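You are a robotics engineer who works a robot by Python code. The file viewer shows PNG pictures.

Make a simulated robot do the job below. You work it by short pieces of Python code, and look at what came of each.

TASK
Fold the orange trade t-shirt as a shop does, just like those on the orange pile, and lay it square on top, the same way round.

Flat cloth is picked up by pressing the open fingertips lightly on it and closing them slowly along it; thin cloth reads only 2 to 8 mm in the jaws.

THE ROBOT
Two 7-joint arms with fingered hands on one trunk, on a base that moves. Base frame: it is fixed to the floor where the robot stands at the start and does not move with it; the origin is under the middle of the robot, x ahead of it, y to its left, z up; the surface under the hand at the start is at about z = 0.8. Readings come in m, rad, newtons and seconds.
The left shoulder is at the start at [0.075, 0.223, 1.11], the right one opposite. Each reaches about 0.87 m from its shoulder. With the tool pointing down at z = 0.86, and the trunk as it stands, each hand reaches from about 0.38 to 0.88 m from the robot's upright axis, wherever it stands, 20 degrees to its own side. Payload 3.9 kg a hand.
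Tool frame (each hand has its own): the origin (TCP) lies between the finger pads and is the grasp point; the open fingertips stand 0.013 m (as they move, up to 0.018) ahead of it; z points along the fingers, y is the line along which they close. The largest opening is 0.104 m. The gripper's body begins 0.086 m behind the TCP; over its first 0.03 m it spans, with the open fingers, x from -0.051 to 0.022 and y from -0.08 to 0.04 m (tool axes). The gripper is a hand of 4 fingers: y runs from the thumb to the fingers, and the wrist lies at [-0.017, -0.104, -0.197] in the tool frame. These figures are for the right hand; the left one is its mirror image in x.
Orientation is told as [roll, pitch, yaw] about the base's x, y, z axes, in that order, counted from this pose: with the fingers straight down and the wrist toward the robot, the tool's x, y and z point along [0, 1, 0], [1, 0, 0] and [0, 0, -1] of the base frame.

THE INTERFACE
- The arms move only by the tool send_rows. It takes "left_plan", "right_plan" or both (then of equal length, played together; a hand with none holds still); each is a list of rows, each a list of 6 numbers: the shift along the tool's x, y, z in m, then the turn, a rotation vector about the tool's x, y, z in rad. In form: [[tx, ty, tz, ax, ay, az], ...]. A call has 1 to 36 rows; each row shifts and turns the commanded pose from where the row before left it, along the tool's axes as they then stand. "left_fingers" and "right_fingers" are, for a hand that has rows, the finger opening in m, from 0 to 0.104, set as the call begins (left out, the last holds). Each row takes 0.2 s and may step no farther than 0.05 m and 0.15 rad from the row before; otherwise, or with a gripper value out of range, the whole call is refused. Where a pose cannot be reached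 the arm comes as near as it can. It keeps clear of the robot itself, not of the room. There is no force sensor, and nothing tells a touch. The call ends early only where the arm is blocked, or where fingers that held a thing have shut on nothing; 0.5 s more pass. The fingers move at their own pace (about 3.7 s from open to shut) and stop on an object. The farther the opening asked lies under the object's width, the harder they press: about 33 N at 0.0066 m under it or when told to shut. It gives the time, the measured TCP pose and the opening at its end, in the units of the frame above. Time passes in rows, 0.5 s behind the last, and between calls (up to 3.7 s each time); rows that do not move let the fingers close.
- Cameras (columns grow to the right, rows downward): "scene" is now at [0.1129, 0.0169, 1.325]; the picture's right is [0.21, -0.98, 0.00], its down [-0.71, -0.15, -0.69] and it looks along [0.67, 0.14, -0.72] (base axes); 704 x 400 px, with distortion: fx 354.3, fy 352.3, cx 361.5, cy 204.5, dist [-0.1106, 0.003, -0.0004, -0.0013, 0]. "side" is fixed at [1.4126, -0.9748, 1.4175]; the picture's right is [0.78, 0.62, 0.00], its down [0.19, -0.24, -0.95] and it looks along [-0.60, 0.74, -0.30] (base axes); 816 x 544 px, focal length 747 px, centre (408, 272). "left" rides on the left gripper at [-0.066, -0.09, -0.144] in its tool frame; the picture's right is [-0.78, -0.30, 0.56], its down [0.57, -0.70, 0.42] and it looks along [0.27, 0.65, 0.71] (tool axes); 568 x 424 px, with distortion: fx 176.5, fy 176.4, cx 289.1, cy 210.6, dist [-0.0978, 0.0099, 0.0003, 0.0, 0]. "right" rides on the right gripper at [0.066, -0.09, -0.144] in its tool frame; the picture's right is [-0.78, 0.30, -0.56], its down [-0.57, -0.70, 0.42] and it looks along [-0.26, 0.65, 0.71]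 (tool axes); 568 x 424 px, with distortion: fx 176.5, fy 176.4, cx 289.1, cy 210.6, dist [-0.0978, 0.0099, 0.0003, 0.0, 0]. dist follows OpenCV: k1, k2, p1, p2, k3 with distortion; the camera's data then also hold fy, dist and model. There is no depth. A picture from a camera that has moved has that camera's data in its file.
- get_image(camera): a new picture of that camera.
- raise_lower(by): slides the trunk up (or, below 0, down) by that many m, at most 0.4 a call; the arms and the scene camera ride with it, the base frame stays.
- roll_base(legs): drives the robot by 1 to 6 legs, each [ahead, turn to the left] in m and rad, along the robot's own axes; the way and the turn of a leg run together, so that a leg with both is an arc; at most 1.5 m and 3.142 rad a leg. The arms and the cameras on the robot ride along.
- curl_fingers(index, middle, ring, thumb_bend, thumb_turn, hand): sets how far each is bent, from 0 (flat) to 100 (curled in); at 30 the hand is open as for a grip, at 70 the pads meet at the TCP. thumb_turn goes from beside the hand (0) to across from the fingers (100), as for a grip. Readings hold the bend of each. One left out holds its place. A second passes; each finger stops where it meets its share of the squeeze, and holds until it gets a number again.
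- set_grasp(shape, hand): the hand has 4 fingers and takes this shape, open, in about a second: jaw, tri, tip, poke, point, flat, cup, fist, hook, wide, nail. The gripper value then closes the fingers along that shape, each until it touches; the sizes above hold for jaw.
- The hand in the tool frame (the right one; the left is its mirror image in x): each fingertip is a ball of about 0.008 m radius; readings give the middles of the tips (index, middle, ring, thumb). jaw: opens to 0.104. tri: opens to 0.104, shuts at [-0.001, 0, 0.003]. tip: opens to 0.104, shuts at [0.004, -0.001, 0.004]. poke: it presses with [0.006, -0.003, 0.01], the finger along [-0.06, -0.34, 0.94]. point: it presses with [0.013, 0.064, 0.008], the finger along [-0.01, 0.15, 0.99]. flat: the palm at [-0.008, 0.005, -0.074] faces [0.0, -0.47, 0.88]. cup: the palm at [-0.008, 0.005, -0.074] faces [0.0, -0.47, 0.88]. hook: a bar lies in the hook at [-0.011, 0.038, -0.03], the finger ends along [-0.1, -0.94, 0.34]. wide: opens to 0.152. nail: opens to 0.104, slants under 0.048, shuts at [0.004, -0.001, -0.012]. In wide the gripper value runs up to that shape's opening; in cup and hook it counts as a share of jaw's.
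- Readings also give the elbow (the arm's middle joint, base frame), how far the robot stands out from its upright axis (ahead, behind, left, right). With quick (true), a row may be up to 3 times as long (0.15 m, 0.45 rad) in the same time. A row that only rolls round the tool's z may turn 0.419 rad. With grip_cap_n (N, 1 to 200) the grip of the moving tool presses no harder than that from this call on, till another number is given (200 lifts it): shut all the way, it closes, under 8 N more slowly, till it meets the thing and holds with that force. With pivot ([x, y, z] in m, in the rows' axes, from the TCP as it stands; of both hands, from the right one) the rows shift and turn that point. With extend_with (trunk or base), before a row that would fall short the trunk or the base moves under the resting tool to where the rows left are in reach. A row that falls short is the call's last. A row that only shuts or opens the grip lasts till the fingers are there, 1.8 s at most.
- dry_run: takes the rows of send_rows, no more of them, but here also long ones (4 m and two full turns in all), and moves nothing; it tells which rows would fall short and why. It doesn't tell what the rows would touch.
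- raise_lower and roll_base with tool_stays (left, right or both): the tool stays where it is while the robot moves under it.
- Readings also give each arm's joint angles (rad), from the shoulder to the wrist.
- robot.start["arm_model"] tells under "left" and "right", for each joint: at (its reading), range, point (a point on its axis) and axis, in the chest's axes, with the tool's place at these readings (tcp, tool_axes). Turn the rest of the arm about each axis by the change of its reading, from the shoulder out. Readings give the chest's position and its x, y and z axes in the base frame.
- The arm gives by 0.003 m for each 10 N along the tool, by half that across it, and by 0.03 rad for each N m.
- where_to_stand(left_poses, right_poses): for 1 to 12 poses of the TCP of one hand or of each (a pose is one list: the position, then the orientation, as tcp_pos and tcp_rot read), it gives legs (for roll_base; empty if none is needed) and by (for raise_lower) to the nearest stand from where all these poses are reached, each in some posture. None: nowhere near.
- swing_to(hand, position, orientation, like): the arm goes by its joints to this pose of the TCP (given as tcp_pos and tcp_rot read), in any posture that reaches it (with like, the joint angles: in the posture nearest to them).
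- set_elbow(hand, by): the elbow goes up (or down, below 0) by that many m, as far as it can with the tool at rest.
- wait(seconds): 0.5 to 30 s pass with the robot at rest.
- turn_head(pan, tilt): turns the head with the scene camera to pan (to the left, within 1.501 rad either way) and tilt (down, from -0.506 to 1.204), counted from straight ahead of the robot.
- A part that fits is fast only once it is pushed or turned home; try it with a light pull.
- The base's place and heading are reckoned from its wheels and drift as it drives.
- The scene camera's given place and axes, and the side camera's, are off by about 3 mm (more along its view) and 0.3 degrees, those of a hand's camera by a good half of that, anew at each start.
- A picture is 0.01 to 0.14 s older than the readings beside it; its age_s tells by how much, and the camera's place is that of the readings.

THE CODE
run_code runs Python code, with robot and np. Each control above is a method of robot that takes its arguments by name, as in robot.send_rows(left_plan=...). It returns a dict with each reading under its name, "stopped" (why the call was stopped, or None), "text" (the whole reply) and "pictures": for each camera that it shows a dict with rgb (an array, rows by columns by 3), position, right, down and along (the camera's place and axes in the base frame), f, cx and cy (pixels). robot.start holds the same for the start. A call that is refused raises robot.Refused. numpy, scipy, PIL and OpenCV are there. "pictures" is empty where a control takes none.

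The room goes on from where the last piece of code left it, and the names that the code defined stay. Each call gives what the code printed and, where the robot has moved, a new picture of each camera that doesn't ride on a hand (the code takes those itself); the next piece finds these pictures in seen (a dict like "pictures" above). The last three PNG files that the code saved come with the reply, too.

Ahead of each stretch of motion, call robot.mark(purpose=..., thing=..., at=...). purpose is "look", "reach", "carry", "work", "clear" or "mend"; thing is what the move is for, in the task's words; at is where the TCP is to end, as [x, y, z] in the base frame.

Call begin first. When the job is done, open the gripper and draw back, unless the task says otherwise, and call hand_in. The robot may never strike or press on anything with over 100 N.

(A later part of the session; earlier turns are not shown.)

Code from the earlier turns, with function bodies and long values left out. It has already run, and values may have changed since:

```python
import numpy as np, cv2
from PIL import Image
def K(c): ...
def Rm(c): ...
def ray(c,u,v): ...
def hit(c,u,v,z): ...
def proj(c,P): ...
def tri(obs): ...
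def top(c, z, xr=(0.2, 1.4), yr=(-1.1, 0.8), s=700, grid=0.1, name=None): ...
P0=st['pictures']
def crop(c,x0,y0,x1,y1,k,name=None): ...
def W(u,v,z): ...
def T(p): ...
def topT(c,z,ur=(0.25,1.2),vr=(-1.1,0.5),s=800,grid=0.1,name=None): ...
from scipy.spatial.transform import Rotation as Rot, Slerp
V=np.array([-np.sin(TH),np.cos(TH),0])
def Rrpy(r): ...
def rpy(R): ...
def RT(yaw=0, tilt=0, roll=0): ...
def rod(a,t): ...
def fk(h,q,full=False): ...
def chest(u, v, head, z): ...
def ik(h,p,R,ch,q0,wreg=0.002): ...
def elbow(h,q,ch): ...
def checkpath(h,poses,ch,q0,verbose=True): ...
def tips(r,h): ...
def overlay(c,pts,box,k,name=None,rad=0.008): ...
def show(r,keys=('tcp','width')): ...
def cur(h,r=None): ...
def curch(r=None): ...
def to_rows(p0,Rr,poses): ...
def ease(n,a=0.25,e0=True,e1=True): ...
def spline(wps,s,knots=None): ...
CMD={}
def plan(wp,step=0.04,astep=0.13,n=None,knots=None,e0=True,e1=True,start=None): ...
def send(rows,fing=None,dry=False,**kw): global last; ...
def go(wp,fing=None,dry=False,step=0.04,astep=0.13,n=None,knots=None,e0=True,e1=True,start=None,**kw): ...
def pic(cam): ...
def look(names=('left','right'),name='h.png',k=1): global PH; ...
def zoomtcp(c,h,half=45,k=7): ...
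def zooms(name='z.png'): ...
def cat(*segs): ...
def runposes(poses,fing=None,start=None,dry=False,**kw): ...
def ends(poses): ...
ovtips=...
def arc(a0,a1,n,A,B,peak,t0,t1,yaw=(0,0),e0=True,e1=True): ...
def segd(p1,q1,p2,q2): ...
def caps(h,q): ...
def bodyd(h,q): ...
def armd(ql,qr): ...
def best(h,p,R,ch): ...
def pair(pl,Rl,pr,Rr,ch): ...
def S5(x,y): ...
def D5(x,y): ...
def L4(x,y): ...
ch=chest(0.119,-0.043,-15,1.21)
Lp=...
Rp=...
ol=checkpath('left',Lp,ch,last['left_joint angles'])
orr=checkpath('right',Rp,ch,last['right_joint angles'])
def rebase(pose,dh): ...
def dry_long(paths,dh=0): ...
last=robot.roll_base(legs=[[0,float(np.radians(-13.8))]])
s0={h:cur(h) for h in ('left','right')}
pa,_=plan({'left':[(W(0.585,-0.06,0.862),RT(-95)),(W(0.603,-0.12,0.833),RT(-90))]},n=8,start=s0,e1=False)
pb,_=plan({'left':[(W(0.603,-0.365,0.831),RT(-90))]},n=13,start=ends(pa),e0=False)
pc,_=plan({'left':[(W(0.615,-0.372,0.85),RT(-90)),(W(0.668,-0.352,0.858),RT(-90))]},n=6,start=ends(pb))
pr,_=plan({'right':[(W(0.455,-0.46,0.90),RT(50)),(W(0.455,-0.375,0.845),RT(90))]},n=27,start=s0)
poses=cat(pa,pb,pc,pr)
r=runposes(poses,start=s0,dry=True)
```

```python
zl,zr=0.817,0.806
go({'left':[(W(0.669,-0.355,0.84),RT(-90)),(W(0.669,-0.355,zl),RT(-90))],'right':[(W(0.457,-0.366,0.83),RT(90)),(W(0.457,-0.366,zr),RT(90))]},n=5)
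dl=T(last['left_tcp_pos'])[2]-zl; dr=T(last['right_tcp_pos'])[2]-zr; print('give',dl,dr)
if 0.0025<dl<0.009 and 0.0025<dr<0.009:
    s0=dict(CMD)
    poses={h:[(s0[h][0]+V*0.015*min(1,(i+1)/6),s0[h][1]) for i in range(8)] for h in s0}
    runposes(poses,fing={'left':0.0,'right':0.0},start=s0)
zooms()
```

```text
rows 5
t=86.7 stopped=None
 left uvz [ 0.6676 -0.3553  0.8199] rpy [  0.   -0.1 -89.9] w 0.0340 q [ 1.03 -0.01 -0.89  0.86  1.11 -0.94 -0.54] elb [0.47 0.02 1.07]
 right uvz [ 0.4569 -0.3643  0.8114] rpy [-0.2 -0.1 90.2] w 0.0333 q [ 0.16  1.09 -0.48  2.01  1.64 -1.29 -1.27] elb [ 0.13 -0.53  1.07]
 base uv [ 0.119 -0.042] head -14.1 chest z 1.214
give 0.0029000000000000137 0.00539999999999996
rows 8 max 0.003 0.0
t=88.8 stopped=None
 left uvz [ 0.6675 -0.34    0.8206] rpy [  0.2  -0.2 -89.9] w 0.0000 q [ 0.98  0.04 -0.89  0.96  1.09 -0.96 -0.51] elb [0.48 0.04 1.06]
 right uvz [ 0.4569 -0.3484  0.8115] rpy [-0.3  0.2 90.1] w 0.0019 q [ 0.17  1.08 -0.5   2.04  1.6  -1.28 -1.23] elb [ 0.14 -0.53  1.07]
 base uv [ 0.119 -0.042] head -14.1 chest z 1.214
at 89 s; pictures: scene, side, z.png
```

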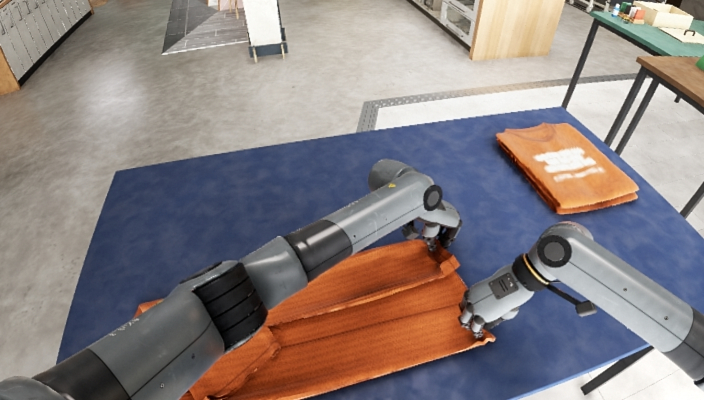

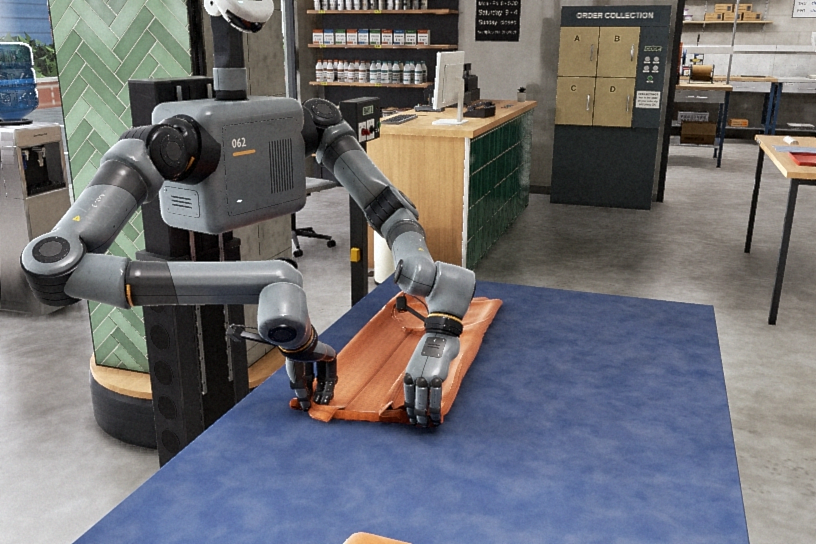

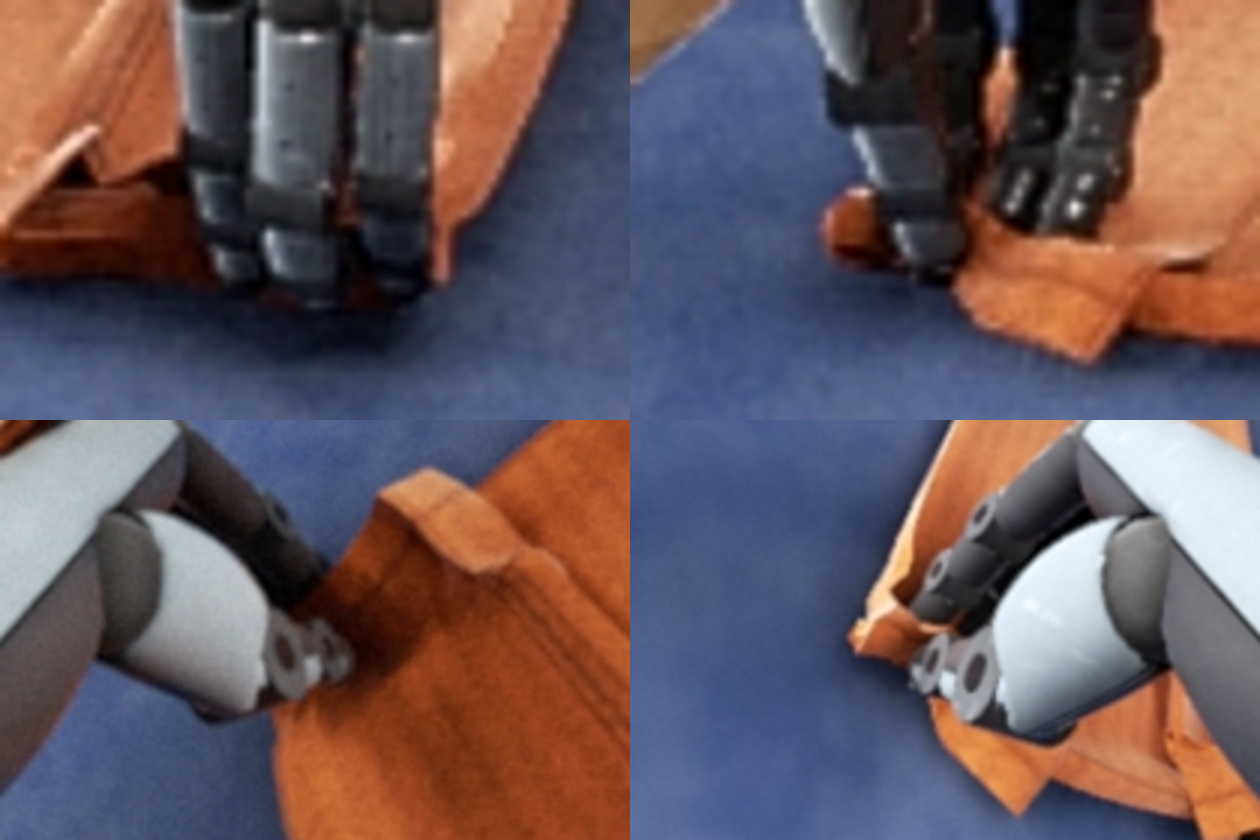

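```python
robot.mark(purpose='work',thing='orange t-shirt: fold the hem up to the shoulders',at=W(0.437,0.222,0.83).tolist())
def hf(v,h,tl,tr):
    f=(v+0.345)/0.575
    return (W(0.668-0.02*f,v+0.005+0.005*f,0.821+h),RT(-90,tl)),(W(0.457-0.02*f,v-0.004-0.004*f,0.8115+h),RT(90,tr))
UP=[hf(-0.325,0.035,0,4),hf(-0.22,0.145,5,14),hf(-0.10,0.22,12,15),hf(-0.05,0.225,15,14)]
DN=[hf(0.0,0.215,17,12),hf(0.08,0.165,20,8),hf(0.17,0.082,20,3),hf(0.215,0.042,18,0),hf(0.23,0.028,15,0)]
dry_long({'left':[a for a,b in UP+DN],'right':[b for a,b in UP+DN]})
go({'left':[a for a,b in UP],'right':[b for a,b in UP]},step=0.03,start=dict(CMD))
crop(pic('side'),250,130,560,420,4,'c.png'); look()
```

```text
['every row is in reach']
rows 19
t=93.9 stopped=None
 left uvz [ 0.6566 -0.0432  1.0462] rpy [  0.  -14.8 -89.9] w 0.0000 q [ 0.46  0.83 -0.15  2.07  1.58 -1.38 -0.5 ] elb [0.43 0.31 1.05]
 right uvz [ 0.4476 -0.0544  1.035 ] rpy [  0.4 -13.6  89.9] w 0.0000 q [ 0.71  0.75 -0.73  2.45  1.49 -1.19 -0.26] elb [ 0.29 -0.48  1.06]
 base uv [ 0.119 -0.042] head -14.1 chest z 1.212
at 94 s; pictures: scene, side, c.png, h.png
```

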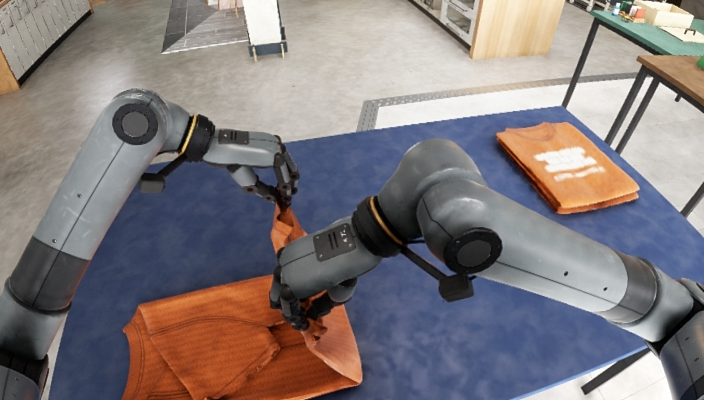

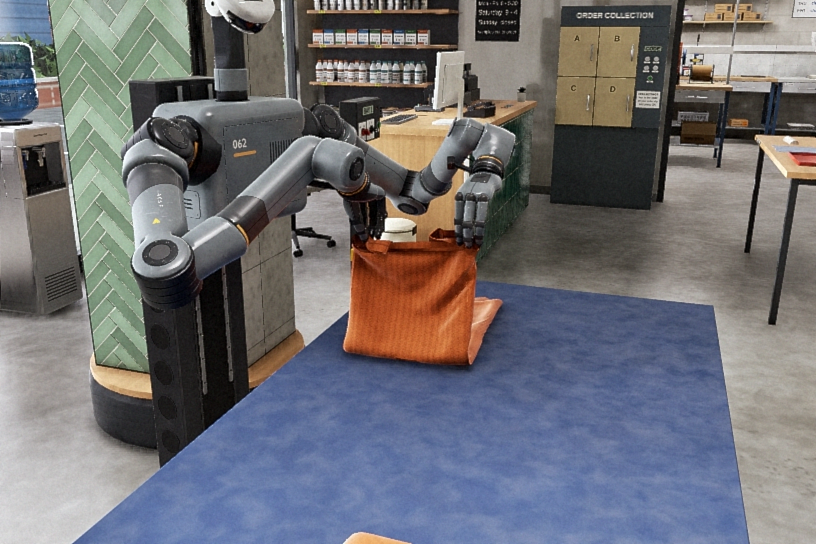

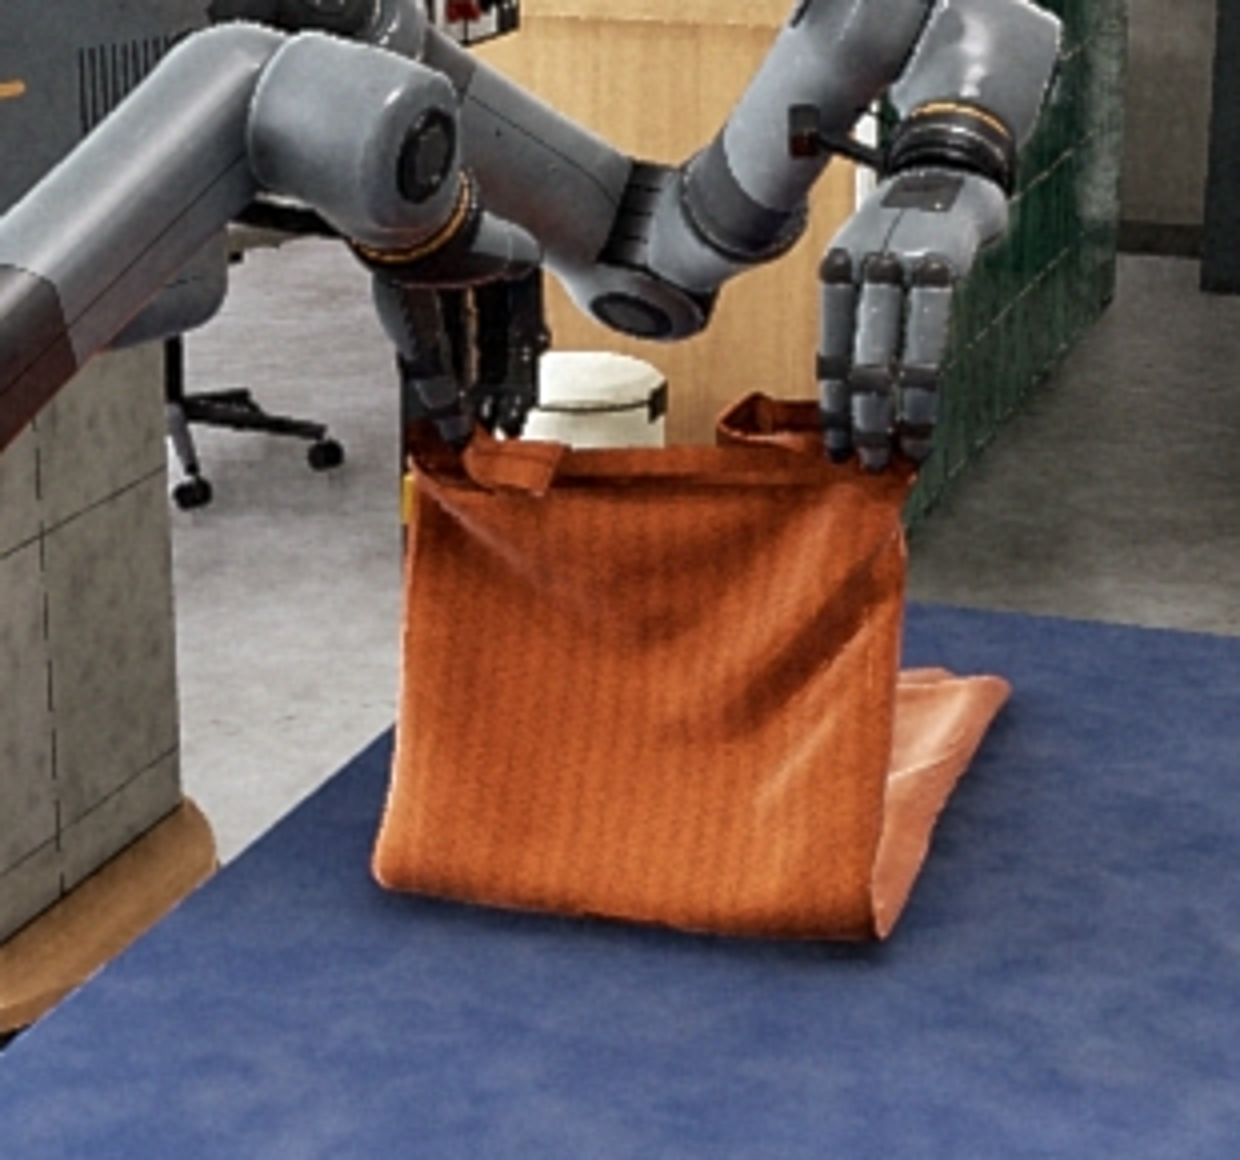

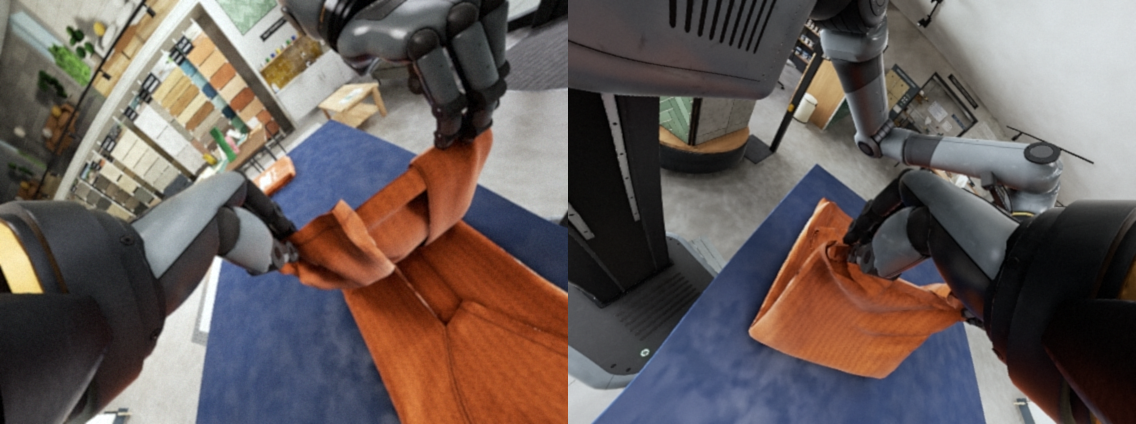

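```python
sA=seen['scene']
go({'left':[a for a,b in DN[:4]],'right':[b for a,b in DN[:4]]},step=0.028,start=dict(CMD))
sN=pic('scene'); dN=pic('side'); look()
a=topT(sA,0.812,ur=(0.35,0.78),vr=(-0.15,0.38),s=1300,grid=0.05); b=topT(sN,0.815,ur=(0.35,0.78),vr=(-0.15,0.38),s=1300,grid=0.05)
Image.fromarray(np.hstack([a,b])).save('a.png'); crop(dN,320,220,560,390,5,'c.png');
```

```text
rows 16
t=98.4 stopped=None
 left uvz [0.6468 0.2237 0.8644] rpy [ -0.1 -17.8 -89.9] w 0.0000 q [-0.04  0.84  0.25  1.64  1.79 -1.58 -1.35] elb [0.31 0.37 1.02]
 right uvz [0.4369 0.2078 0.8508] rpy [-0.1  0.1 90.2] w 0.0000 q [ 1.07 -0.08 -1.49  1.61  0.94 -0.91  0.09] elb [ 0.39 -0.24  1.06]
 base uv [ 0.119 -0.042] head -14.1 chest z 1.214
at 99 s; pictures: scene, side, h.png, a.png, c.png
```

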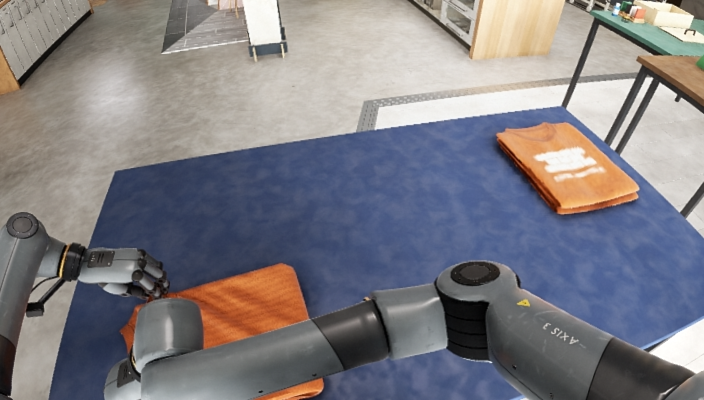

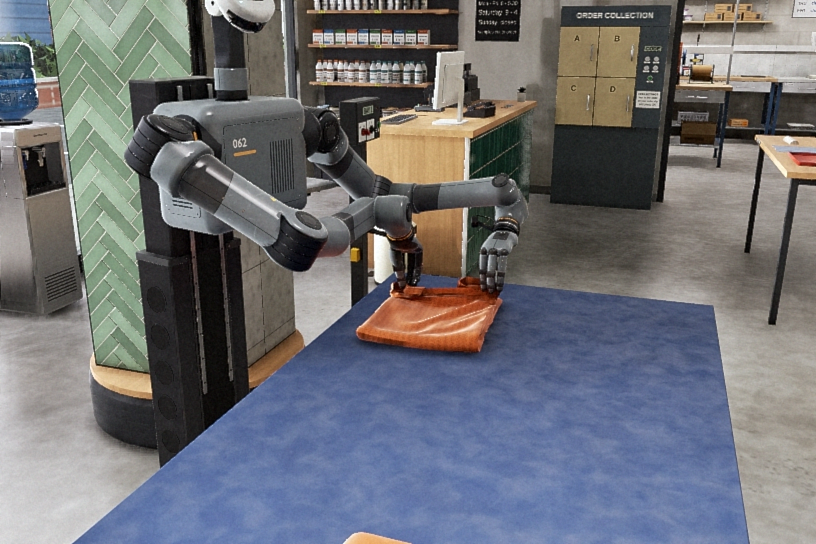

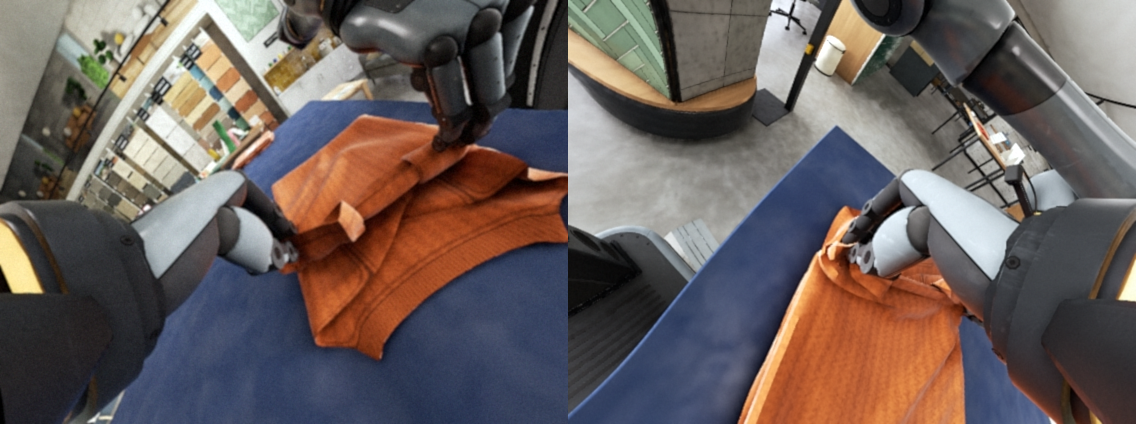

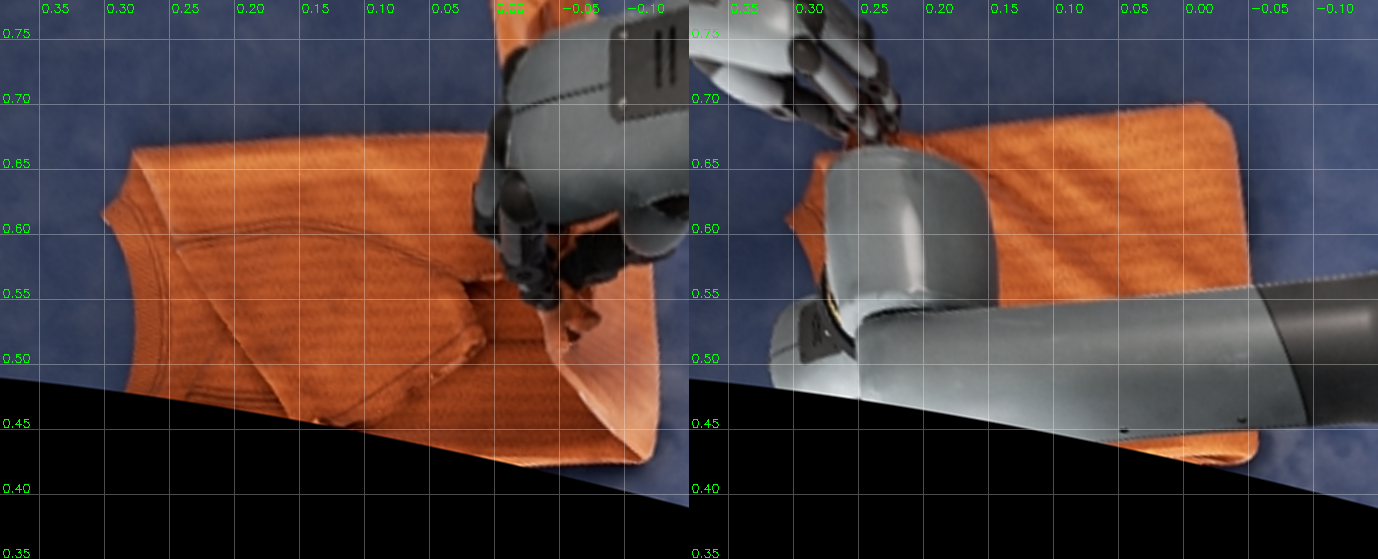

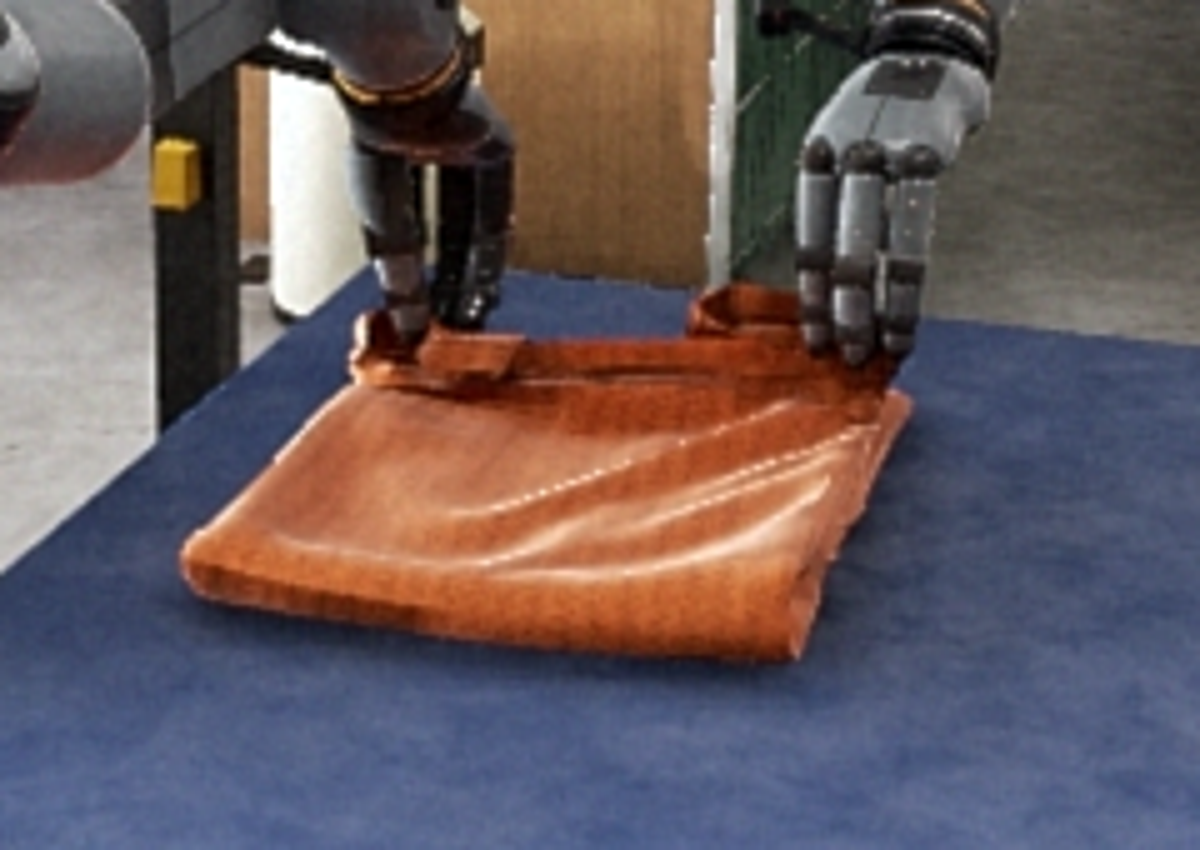

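```python
s0=dict(CMD)
p1,_=plan({'left':[(W(0.647,0.234,0.842),RT(-90,8))],'right':[(W(0.440,0.226,0.833),RT(90,0))]},n=4,start=s0)
runposes(p1,start=s0)
s1=dict(CMD)
p2,_=plan({'left':[(W(0.647,0.244,0.843),RT(-90,0))],'right':[(W(0.440,0.236,0.834),RT(90,0))]},n=6,start=s1)
runposes(p2,start=s1,fing={'left':0.04,'right':0.04})
dN=pic('side'); crop(dN,340,250,530,370,7,'c.png')
hl=pic('left'); hr=pic('right')
Image.fromarray(np.hstack([crop(hl,240,90,568,380,3),crop(hr,200,134,420,424,3)])).save('h.png')
```

```text
rows 4 max 0.008 0.053
t=99.8 stopped=None
 left uvz [0.6446 0.2329 0.8436] rpy [  0.2  -8.  -89.9] w 0.0000 q [-0.06  0.88  0.17  1.7   1.65 -1.52 -1.31] elb [0.31 0.37 1.03]
 right uvz [0.4395 0.2267 0.8306] rpy [ 0.   0.2 90.2] w 0.0000 q [ 1.18 -0.15 -1.58  1.48  1.02 -0.77  0.14] elb [ 0.4  -0.22  1.09]
 base uv [ 0.119 -0.042] head -14.1 chest z 1.214
rows 6 max 0.002 0.028
t=101.6 stopped=None
 left uvz [0.6448 0.2437 0.8438] rpy [  0.1  -0.1 -89.8] w 0.0407 q [-0.07  0.92  0.13  1.76  1.56 -1.51 -1.24] elb [0.31 0.38 1.04]
 right uvz [0.4396 0.2367 0.8309] rpy [-0.1  0.2 90.2] w 0.0396 q [ 1.24 -0.18 -1.61  1.45  1.06 -0.72  0.17] elb [ 0.41 -0.21  1.1 ]
 base uv [ 0.119 -0.042] head -14.1 chest z 1.214
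at 102 s; pictures: scene, side, c.png, h.png
```

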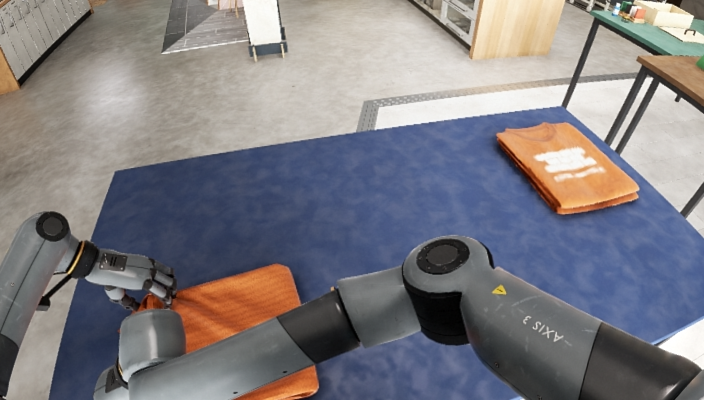

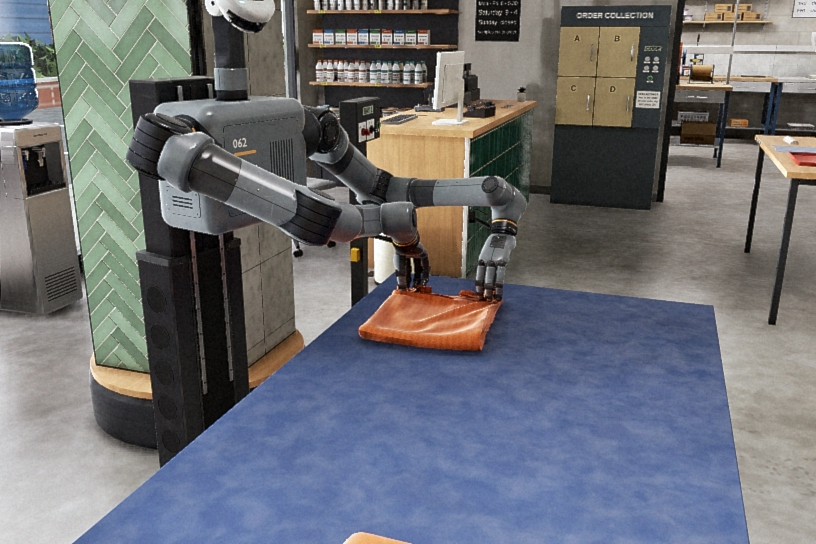

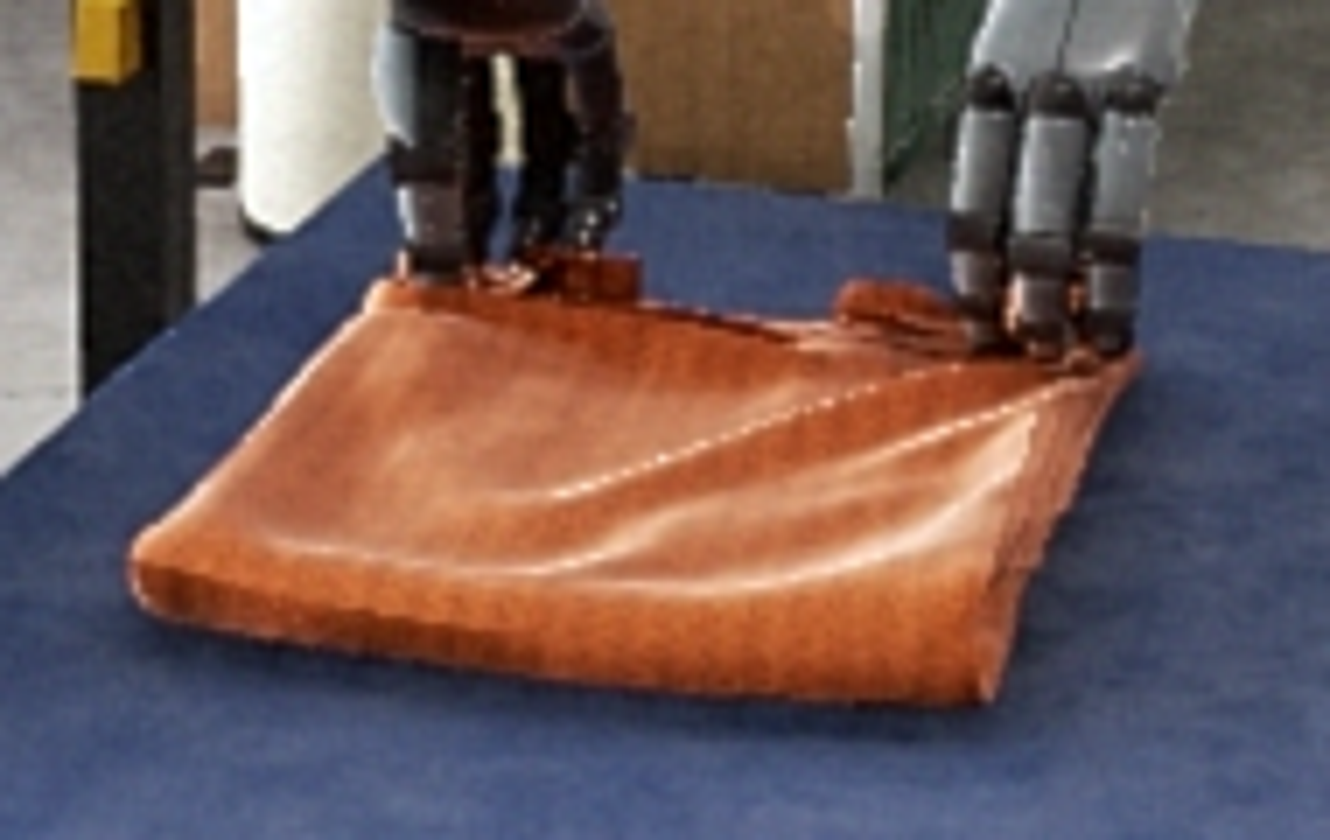

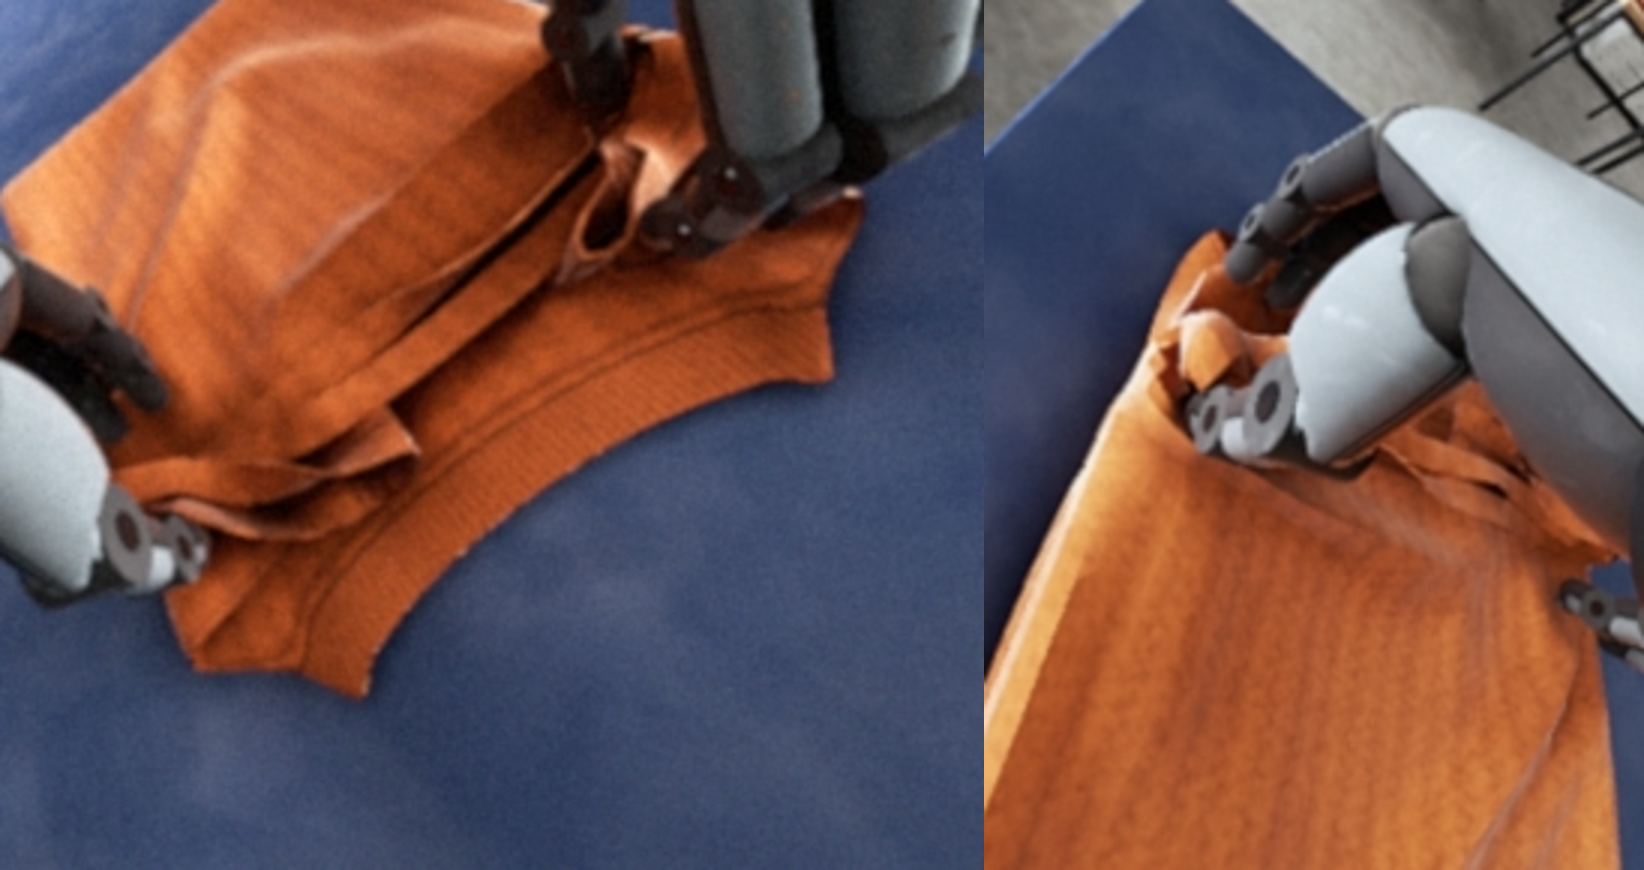

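```python
a=topT(hl,0.813,ur=(0.38,0.72),vr=(0.13,0.36),s=2800,grid=0.025); b=topT(hr,0.815,ur=(0.38,0.72),vr=(0.13,0.36),s=2800,grid=0.025)
Image.fromarray(np.hstack([a,b])).save('b.png')
pts=np.vstack([tips(last,'left'),tips(last,'right')]); print(np.round([T(p) for p in pts],3))
overlay(hl,pts,(240,90,568,380),4,'a.png');
```

```text
[[0.636 0.216 0.84 ]
 [0.655 0.216 0.839]
 [0.677 0.216 0.844]
 [0.645 0.272 0.84 ]
 [0.43  0.265 0.826]
 [0.45  0.265 0.827]
 [0.472 0.265 0.831]
 [0.44  0.208 0.828]]
at 102 s; pictures: b.png, a.png
```

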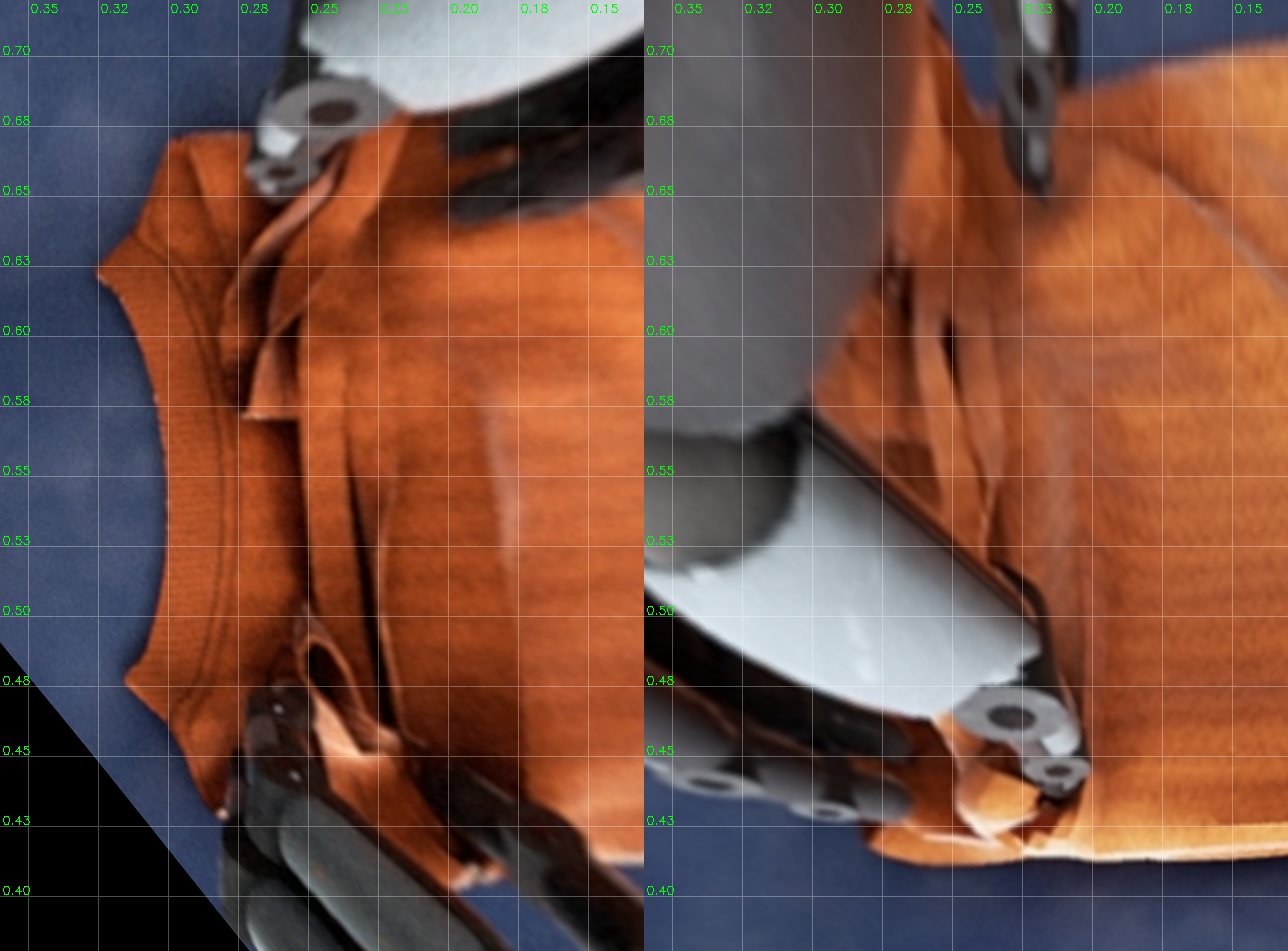

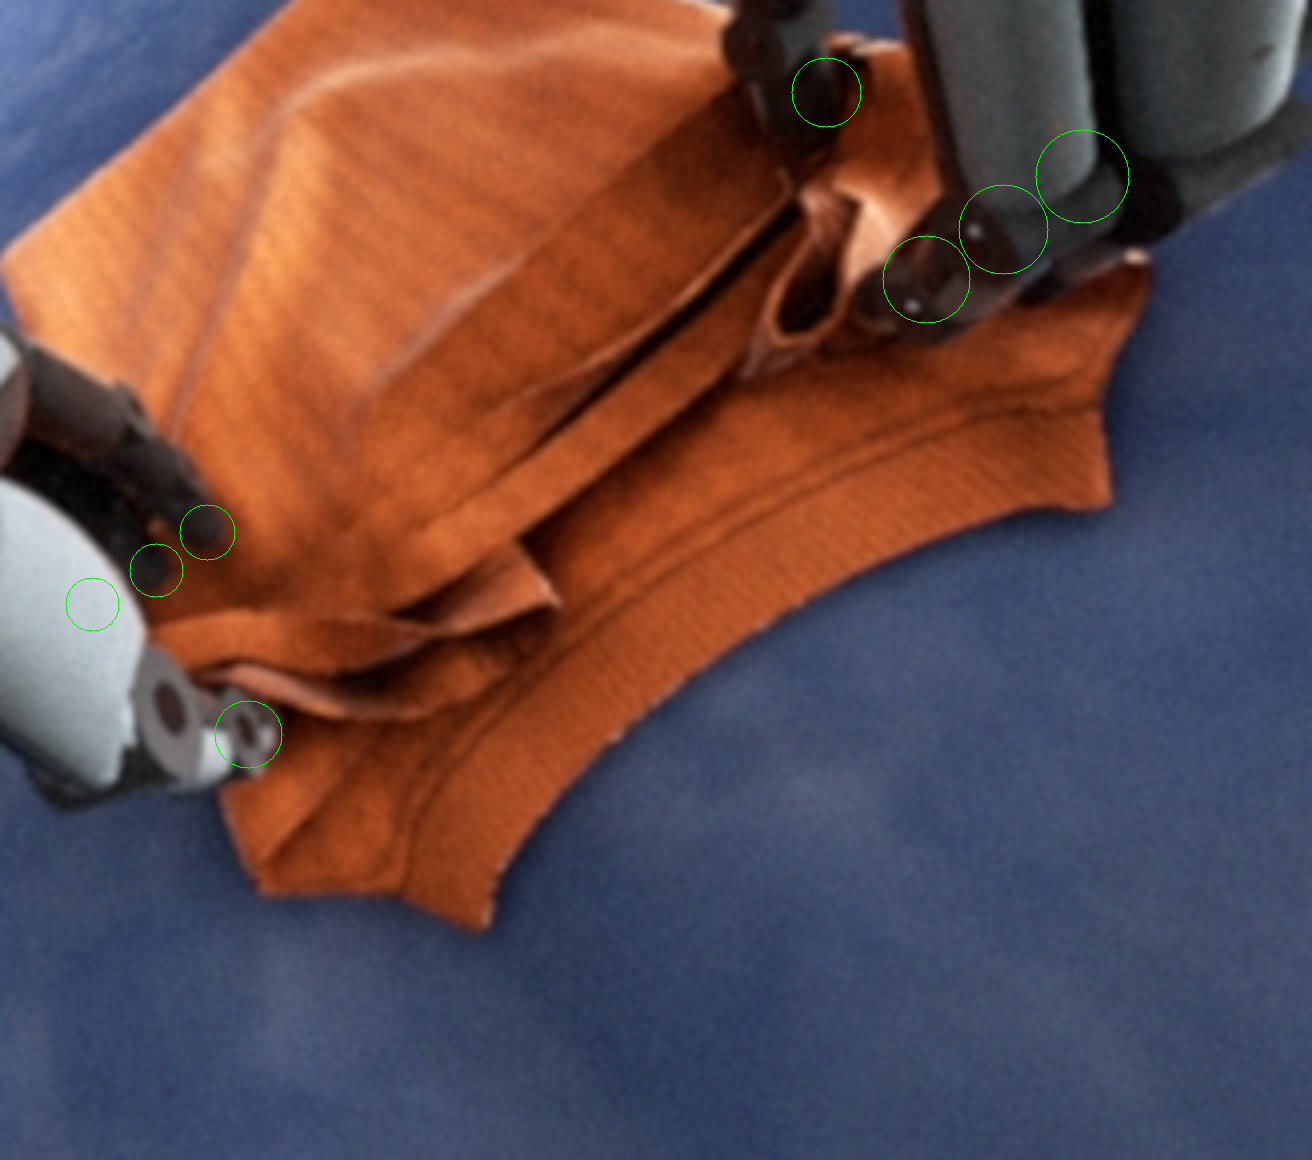

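```python
robot.mark(purpose='reach',thing='folded orange t-shirt at its shoulders',at=W(0.447,0.247,0.81).tolist())
s0=dict(CMD)
wp={'left':[(W(0.646,0.259,0.842),RT(-90,2)),(W(0.646,0.261,0.816),RT(-90,3))],'right':[(W(0.446,0.246,0.832),RT(90,0)),(W(0.447,0.247,0.808),RT(90,0))]}
r=go(wp,n=7,start=s0,dry=True)
if 'every row' in r['text']:
    go(wp,n=7,start=s0,fing={'left':0.054,'right':0.047})
    hl=pic('left'); hr=pic('right')
    Image.fromarray(np.hstack([crop(hl,240,90,568,380,3),crop(hr,200,134,420,424,3)])).save('h.png')
    crop(pic('side'),340,250,530,370,7,'c.png')
```

```text
rows 7
DRY every row is in reach
left fingertips at the last pose, as now bent (base frame): [[0.519, 0.434, 0.815], [0.537, 0.441, 0.815], [0.557, 0.448, 0.819], [0.508, 0.49, 0.813]]
right fingertips at the last pose, as now bent (base frame): [[0.318, 0.407, 0.801], [0.337, 0.414, 0.801], [0.357, 0.421, 0.805], [0.346, 0.357, 0.802]]
rows 7
t=103.6 stopped=None
 left uvz [0.6435 0.2593 0.8201] rpy [  0.2  -3.3 -89.9] w 0.0525 q [-0.06  0.9   0.14  1.65  1.59 -1.51 -1.36] elb [0.31 0.38 1.03]
 right uvz [0.445  0.2481 0.815 ] rpy [-0.2  0.8 90.2] w 0.0474 q [ 1.23 -0.26 -1.63  1.32  1.11 -0.71  0.1 ] elb [ 0.4  -0.19  1.1 ]
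 base uv [ 0.119 -0.042] head -14.1 chest z 1.214
at 104 s; pictures: scene, side, h.png, c.png
```

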